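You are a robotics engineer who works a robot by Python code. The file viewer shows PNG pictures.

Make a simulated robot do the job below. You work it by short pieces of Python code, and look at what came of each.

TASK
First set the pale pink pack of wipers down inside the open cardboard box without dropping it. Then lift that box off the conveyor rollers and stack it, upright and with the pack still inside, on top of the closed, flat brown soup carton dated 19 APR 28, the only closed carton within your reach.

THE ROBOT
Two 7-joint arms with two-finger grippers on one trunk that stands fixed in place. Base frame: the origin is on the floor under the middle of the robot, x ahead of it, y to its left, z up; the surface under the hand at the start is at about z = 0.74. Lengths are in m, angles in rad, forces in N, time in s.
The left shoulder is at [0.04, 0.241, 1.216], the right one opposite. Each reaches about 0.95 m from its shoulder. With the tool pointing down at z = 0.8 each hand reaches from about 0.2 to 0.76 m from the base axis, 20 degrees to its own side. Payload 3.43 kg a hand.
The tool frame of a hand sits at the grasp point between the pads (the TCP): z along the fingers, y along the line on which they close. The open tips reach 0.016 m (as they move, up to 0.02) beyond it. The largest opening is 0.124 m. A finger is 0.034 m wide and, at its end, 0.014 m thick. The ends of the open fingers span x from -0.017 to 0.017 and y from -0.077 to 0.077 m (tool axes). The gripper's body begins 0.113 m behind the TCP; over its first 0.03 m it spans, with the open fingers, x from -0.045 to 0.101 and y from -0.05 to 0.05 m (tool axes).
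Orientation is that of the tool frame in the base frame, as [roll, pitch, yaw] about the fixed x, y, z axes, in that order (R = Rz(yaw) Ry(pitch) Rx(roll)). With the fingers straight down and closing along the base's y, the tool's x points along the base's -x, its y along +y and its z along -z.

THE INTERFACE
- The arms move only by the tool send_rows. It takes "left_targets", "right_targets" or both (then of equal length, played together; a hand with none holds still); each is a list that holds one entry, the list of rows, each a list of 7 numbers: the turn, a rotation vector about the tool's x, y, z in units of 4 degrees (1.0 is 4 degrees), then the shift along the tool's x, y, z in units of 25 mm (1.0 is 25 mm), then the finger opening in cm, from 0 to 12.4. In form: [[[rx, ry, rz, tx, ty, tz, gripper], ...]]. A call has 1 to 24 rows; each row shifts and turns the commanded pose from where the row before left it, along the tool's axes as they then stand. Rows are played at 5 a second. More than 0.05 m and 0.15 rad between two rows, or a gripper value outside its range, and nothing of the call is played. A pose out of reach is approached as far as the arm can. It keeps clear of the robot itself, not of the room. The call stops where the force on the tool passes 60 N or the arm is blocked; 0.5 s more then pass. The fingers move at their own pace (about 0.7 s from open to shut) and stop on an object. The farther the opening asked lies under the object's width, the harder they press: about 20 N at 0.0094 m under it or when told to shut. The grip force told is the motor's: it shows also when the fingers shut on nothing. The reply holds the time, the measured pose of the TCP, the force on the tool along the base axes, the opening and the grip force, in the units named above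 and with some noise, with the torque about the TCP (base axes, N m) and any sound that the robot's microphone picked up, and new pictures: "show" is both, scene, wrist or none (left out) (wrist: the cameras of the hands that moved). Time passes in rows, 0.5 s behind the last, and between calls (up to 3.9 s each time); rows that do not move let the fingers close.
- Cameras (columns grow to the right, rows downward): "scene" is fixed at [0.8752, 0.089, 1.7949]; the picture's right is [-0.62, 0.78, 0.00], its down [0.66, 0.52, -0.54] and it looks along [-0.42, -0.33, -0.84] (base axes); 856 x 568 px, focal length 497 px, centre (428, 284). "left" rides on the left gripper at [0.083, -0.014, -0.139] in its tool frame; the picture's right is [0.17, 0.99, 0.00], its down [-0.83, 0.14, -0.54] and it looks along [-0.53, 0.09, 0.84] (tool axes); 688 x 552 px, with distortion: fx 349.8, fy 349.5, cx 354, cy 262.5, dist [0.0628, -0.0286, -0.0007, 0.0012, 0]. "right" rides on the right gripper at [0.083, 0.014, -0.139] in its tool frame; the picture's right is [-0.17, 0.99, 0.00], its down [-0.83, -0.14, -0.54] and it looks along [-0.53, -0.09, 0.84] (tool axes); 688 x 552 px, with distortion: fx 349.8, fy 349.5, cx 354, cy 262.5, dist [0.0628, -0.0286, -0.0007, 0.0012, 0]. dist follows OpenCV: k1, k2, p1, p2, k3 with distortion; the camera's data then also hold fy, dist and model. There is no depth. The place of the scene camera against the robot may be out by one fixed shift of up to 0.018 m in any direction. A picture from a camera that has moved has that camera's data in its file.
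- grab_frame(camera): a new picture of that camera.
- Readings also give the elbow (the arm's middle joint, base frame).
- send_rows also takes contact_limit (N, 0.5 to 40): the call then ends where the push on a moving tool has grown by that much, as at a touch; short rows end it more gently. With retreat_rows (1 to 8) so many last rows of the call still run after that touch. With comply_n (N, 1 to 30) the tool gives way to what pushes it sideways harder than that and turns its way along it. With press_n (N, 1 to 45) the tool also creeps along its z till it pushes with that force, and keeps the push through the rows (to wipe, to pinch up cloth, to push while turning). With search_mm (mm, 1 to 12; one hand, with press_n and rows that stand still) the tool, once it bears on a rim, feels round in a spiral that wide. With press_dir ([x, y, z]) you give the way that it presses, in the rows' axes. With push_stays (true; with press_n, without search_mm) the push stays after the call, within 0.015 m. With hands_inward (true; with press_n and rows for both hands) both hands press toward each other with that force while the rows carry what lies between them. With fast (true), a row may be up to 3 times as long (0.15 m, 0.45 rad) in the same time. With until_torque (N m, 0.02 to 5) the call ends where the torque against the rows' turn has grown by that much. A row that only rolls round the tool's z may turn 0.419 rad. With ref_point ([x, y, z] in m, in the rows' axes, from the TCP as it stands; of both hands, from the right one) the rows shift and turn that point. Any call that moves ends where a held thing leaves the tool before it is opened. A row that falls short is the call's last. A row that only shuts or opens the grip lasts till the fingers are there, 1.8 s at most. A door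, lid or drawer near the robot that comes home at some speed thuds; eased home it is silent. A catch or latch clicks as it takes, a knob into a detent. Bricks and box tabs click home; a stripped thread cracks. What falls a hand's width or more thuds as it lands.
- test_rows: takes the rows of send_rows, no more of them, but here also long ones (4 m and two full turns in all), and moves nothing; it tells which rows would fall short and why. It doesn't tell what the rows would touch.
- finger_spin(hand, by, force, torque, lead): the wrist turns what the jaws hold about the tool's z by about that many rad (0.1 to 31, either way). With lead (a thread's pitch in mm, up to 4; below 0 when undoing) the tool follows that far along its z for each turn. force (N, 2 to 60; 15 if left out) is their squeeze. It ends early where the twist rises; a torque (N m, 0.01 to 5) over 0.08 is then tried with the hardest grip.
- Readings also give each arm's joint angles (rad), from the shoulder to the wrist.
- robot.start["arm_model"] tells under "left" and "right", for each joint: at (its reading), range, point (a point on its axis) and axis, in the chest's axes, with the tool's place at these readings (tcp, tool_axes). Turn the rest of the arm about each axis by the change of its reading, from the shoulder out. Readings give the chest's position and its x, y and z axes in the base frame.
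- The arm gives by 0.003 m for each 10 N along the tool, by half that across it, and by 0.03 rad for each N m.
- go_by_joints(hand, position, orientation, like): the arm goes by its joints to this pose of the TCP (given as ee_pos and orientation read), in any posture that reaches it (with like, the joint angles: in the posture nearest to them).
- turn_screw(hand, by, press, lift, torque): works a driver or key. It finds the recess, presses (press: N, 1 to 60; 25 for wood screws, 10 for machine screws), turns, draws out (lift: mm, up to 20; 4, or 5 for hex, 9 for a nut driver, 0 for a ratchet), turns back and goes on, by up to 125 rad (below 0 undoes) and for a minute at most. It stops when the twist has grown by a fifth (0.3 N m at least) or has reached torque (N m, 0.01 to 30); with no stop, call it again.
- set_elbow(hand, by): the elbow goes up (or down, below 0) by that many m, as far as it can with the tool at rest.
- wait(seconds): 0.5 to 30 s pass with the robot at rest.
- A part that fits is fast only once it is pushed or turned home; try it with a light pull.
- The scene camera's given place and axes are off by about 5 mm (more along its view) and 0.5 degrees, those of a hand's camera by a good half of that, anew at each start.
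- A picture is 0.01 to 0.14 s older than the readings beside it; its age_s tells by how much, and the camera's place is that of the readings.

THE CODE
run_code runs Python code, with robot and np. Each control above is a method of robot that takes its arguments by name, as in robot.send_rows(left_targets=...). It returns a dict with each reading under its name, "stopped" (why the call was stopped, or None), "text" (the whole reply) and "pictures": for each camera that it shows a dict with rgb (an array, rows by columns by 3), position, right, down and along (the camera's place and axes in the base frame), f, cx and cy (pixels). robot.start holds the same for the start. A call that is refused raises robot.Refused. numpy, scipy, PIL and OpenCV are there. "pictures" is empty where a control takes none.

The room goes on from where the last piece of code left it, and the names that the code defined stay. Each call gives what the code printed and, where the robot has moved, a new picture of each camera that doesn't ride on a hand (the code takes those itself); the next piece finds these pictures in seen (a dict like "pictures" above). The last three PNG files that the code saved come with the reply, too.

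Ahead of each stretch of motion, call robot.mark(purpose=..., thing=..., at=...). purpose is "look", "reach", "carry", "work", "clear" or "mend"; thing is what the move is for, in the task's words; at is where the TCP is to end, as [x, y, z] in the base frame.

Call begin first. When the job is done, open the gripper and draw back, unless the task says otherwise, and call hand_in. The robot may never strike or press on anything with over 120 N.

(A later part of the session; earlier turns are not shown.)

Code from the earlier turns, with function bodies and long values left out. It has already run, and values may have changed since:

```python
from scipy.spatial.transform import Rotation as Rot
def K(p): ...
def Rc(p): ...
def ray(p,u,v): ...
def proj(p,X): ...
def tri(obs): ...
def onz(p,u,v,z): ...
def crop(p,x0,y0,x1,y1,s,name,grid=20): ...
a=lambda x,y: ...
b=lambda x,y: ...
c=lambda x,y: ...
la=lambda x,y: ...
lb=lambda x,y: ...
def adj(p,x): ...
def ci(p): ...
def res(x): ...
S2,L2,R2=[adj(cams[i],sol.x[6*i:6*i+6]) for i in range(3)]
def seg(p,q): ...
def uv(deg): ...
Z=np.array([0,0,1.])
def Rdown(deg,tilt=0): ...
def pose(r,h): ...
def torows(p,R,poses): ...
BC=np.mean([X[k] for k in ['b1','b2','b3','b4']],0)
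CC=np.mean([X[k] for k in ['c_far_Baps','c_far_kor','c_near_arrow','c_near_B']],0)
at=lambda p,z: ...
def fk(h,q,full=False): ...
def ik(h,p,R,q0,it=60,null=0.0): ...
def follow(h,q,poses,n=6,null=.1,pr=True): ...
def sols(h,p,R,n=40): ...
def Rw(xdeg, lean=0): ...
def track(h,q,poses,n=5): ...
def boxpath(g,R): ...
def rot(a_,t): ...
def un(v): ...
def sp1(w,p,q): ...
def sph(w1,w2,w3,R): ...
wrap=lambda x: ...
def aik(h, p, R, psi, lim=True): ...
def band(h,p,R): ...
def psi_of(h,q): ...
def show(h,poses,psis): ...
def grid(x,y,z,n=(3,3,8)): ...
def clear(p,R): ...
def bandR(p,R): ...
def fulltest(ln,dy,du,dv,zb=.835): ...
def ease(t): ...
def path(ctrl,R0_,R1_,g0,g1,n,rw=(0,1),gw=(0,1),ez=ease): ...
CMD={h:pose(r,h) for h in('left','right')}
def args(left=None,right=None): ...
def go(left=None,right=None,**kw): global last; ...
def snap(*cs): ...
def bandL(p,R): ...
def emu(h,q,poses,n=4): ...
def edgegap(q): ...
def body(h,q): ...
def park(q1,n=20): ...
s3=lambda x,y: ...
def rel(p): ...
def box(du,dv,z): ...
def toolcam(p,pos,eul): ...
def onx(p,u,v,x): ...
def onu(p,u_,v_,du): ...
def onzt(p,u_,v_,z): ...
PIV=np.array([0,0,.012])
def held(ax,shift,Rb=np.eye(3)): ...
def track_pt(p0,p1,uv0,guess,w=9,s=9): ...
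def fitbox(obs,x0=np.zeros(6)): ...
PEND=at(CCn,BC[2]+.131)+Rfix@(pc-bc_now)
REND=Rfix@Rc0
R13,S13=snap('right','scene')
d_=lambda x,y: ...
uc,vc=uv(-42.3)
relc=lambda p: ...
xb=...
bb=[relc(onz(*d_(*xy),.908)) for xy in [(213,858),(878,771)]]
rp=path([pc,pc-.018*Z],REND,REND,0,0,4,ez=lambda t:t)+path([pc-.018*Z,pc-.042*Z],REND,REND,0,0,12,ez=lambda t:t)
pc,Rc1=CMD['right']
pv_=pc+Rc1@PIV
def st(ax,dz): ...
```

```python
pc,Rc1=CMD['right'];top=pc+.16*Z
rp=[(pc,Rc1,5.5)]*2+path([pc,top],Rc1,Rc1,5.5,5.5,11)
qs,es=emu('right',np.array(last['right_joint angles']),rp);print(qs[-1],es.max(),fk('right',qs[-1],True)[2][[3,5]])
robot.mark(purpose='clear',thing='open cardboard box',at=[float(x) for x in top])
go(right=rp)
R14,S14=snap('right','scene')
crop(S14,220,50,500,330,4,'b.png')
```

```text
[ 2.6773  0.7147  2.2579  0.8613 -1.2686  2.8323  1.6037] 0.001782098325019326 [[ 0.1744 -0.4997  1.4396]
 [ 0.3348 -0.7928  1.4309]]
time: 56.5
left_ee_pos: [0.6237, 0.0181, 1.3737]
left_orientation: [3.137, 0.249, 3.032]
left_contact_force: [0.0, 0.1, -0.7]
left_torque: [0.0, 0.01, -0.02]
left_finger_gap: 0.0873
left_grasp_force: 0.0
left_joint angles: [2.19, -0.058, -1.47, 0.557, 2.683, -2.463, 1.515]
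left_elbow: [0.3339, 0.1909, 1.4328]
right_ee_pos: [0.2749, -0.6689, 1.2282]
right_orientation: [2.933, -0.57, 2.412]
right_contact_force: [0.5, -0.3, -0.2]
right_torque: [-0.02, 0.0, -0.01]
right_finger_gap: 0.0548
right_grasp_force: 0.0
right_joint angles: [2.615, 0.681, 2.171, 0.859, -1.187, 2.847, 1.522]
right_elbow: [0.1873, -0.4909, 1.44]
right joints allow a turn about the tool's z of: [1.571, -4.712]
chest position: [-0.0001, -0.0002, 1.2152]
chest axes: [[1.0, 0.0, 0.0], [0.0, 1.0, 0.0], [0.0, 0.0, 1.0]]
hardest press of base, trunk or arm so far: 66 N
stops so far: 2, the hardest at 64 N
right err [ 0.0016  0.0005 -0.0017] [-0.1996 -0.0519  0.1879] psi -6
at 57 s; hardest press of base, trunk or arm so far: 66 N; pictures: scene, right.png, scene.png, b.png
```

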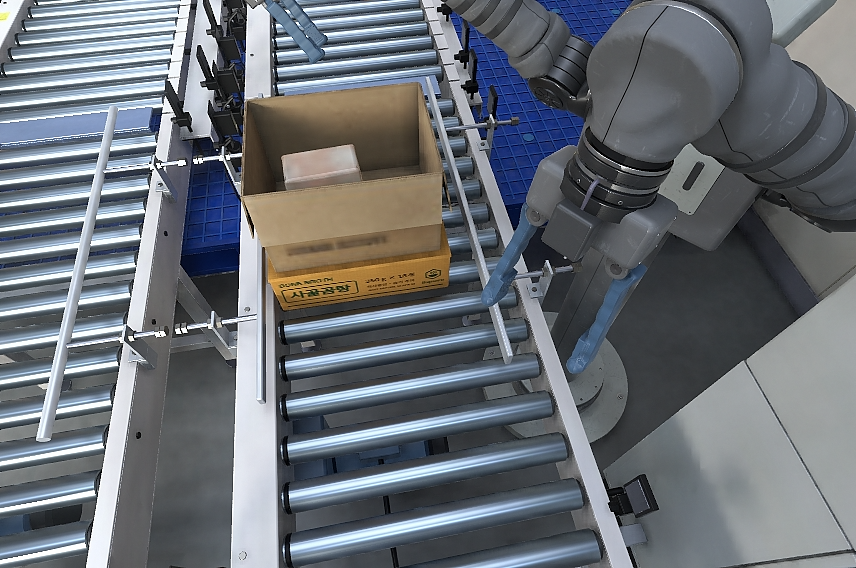

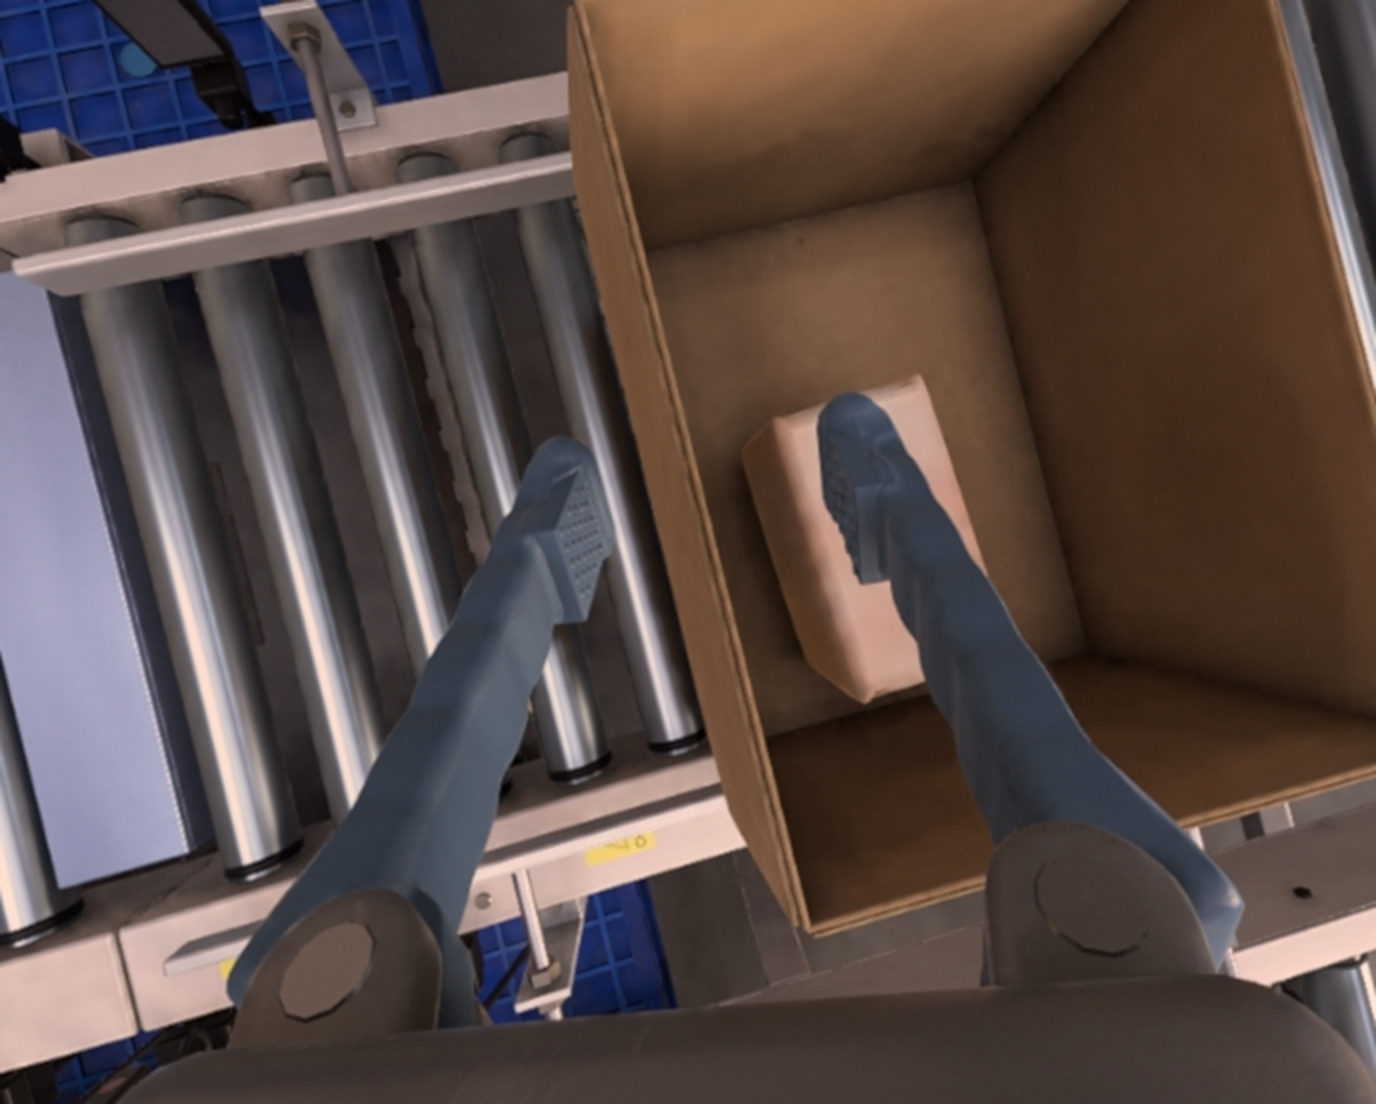

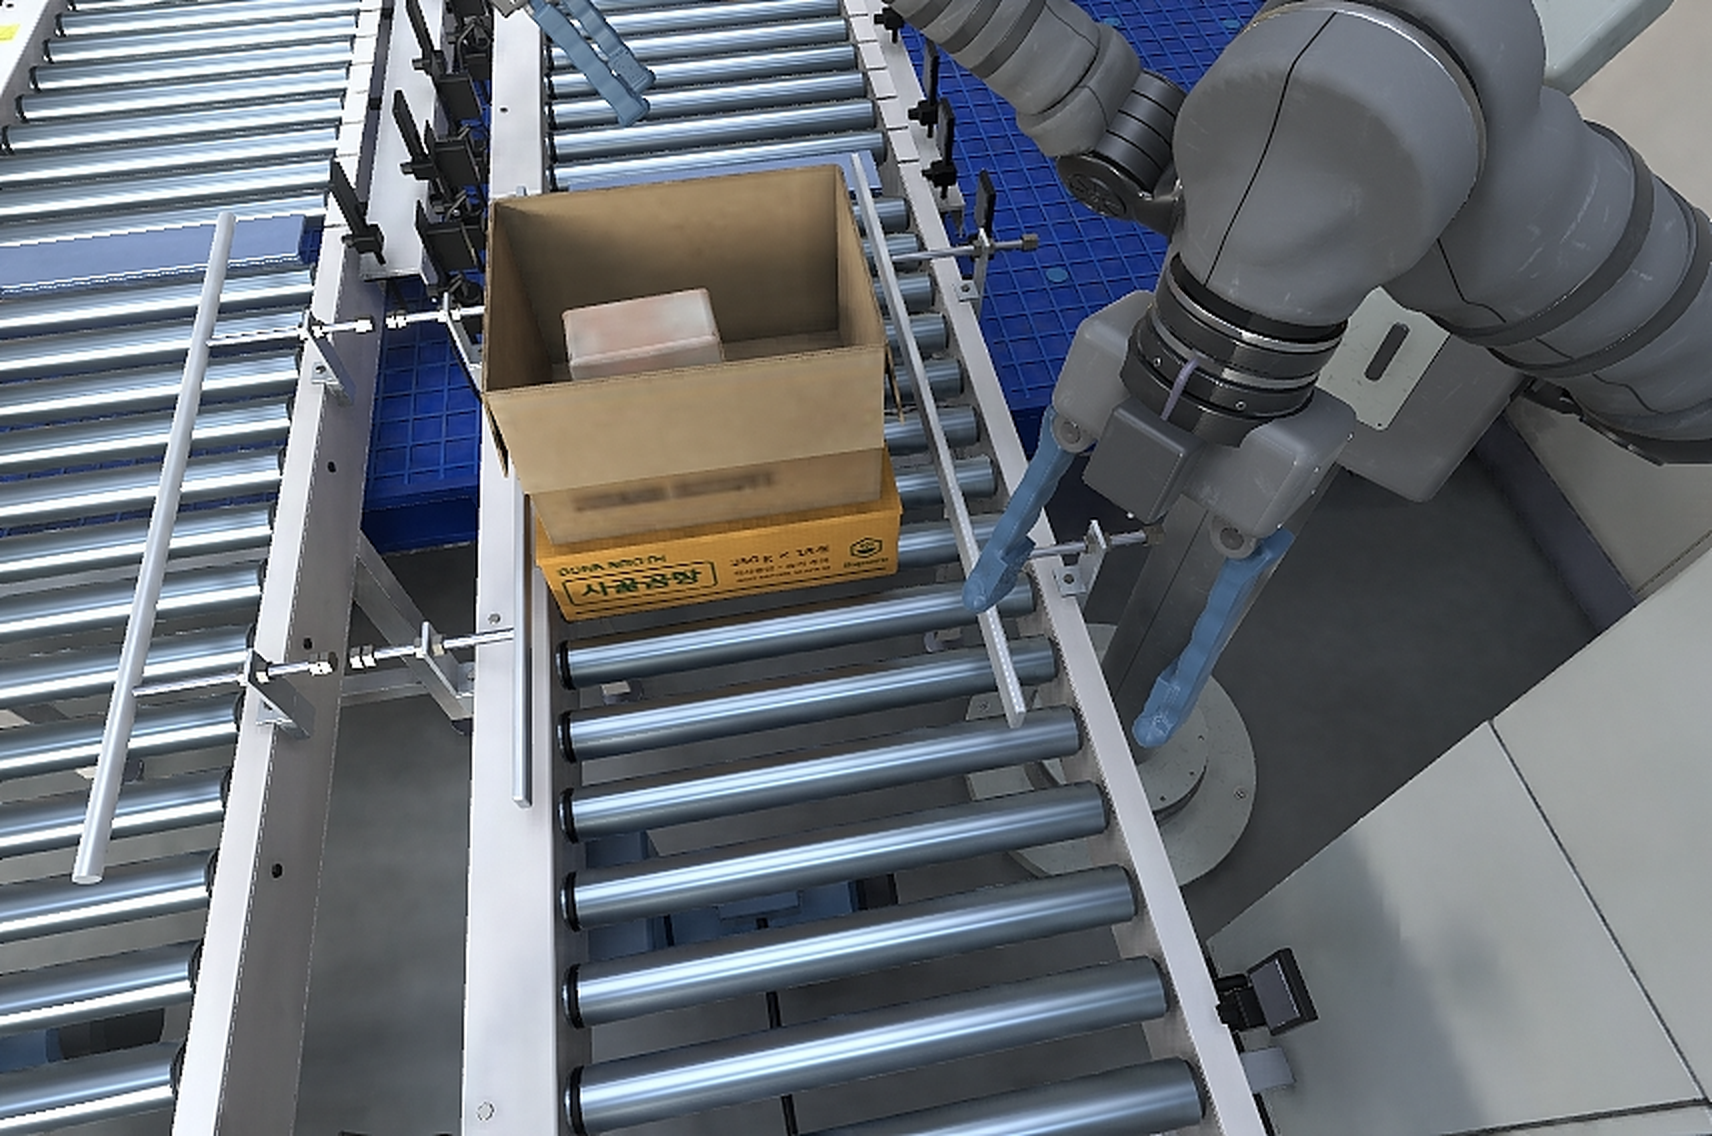

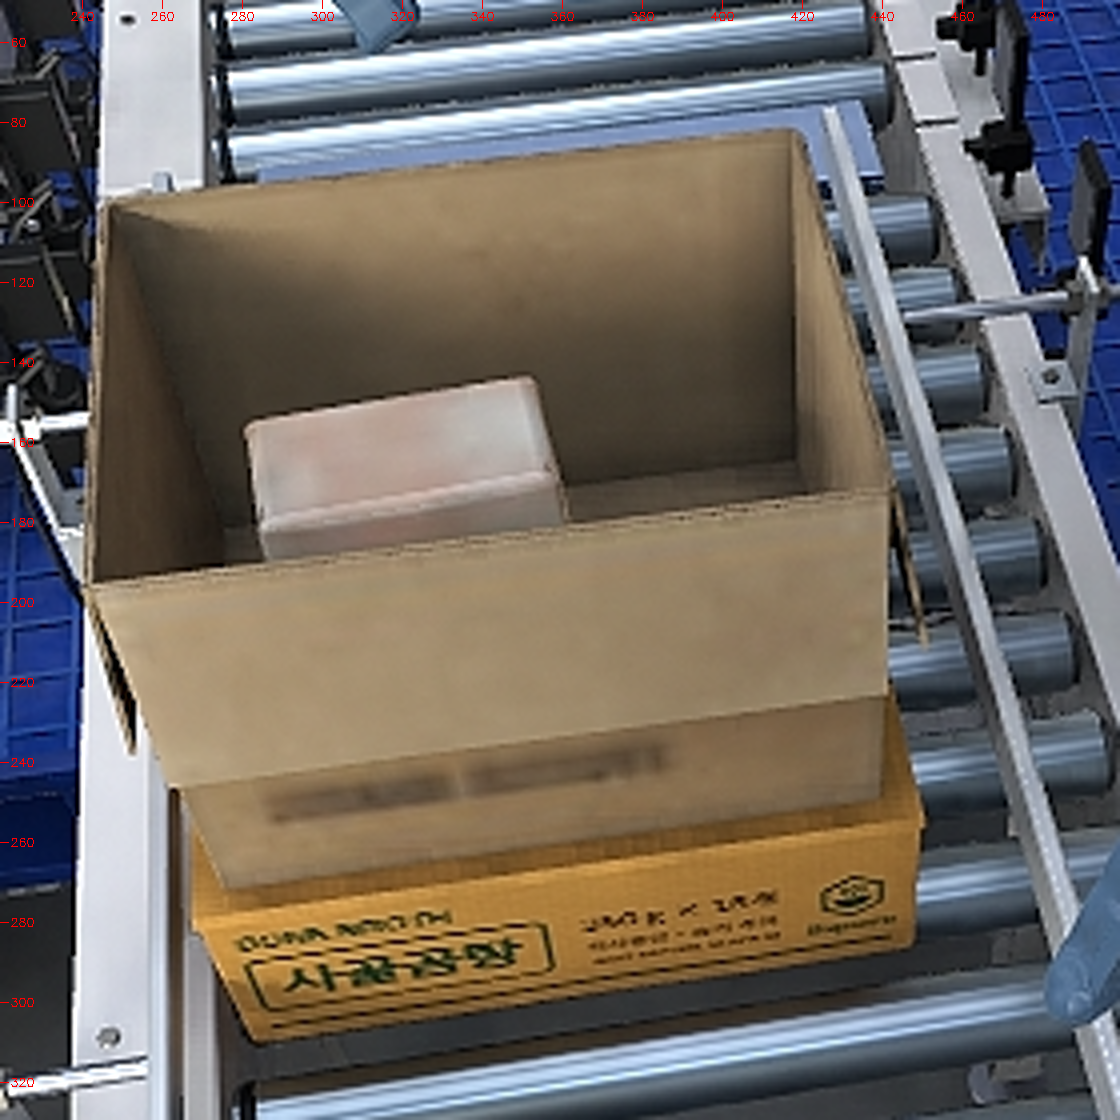

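```python
xb=fitbox([(k,d_(*xy)) for k,xy in dict(b1=(106,202),b2=(88,587),b3=(888,489),b4=(795,131),f4=(798,459),f1=(222,527)).items()],xb)
print('box centre on carton',relc(BC+xb[:3]),[relc(onz(*d_(*xy),.879)) for xy in [(228,888),(879,799)]])
```

```text
shift uvz [ 0.0607 -0.524   0.1334] rot deg uvz [ 0.348  -0.1853 -0.5816] rms 0.28792432140768814
box centre on carton [ 0.0021 -0.0066  1.1179] [array([0.1844, 0.1343, 0.879 ]), array([-0.1822,  0.1349,  0.879 ])]
at 57 s; hardest press of base, trunk or arm so far: 66 N; pictures: none, as the robot has not moved
```

Request:
hand_in()

```text
Handed in.
```

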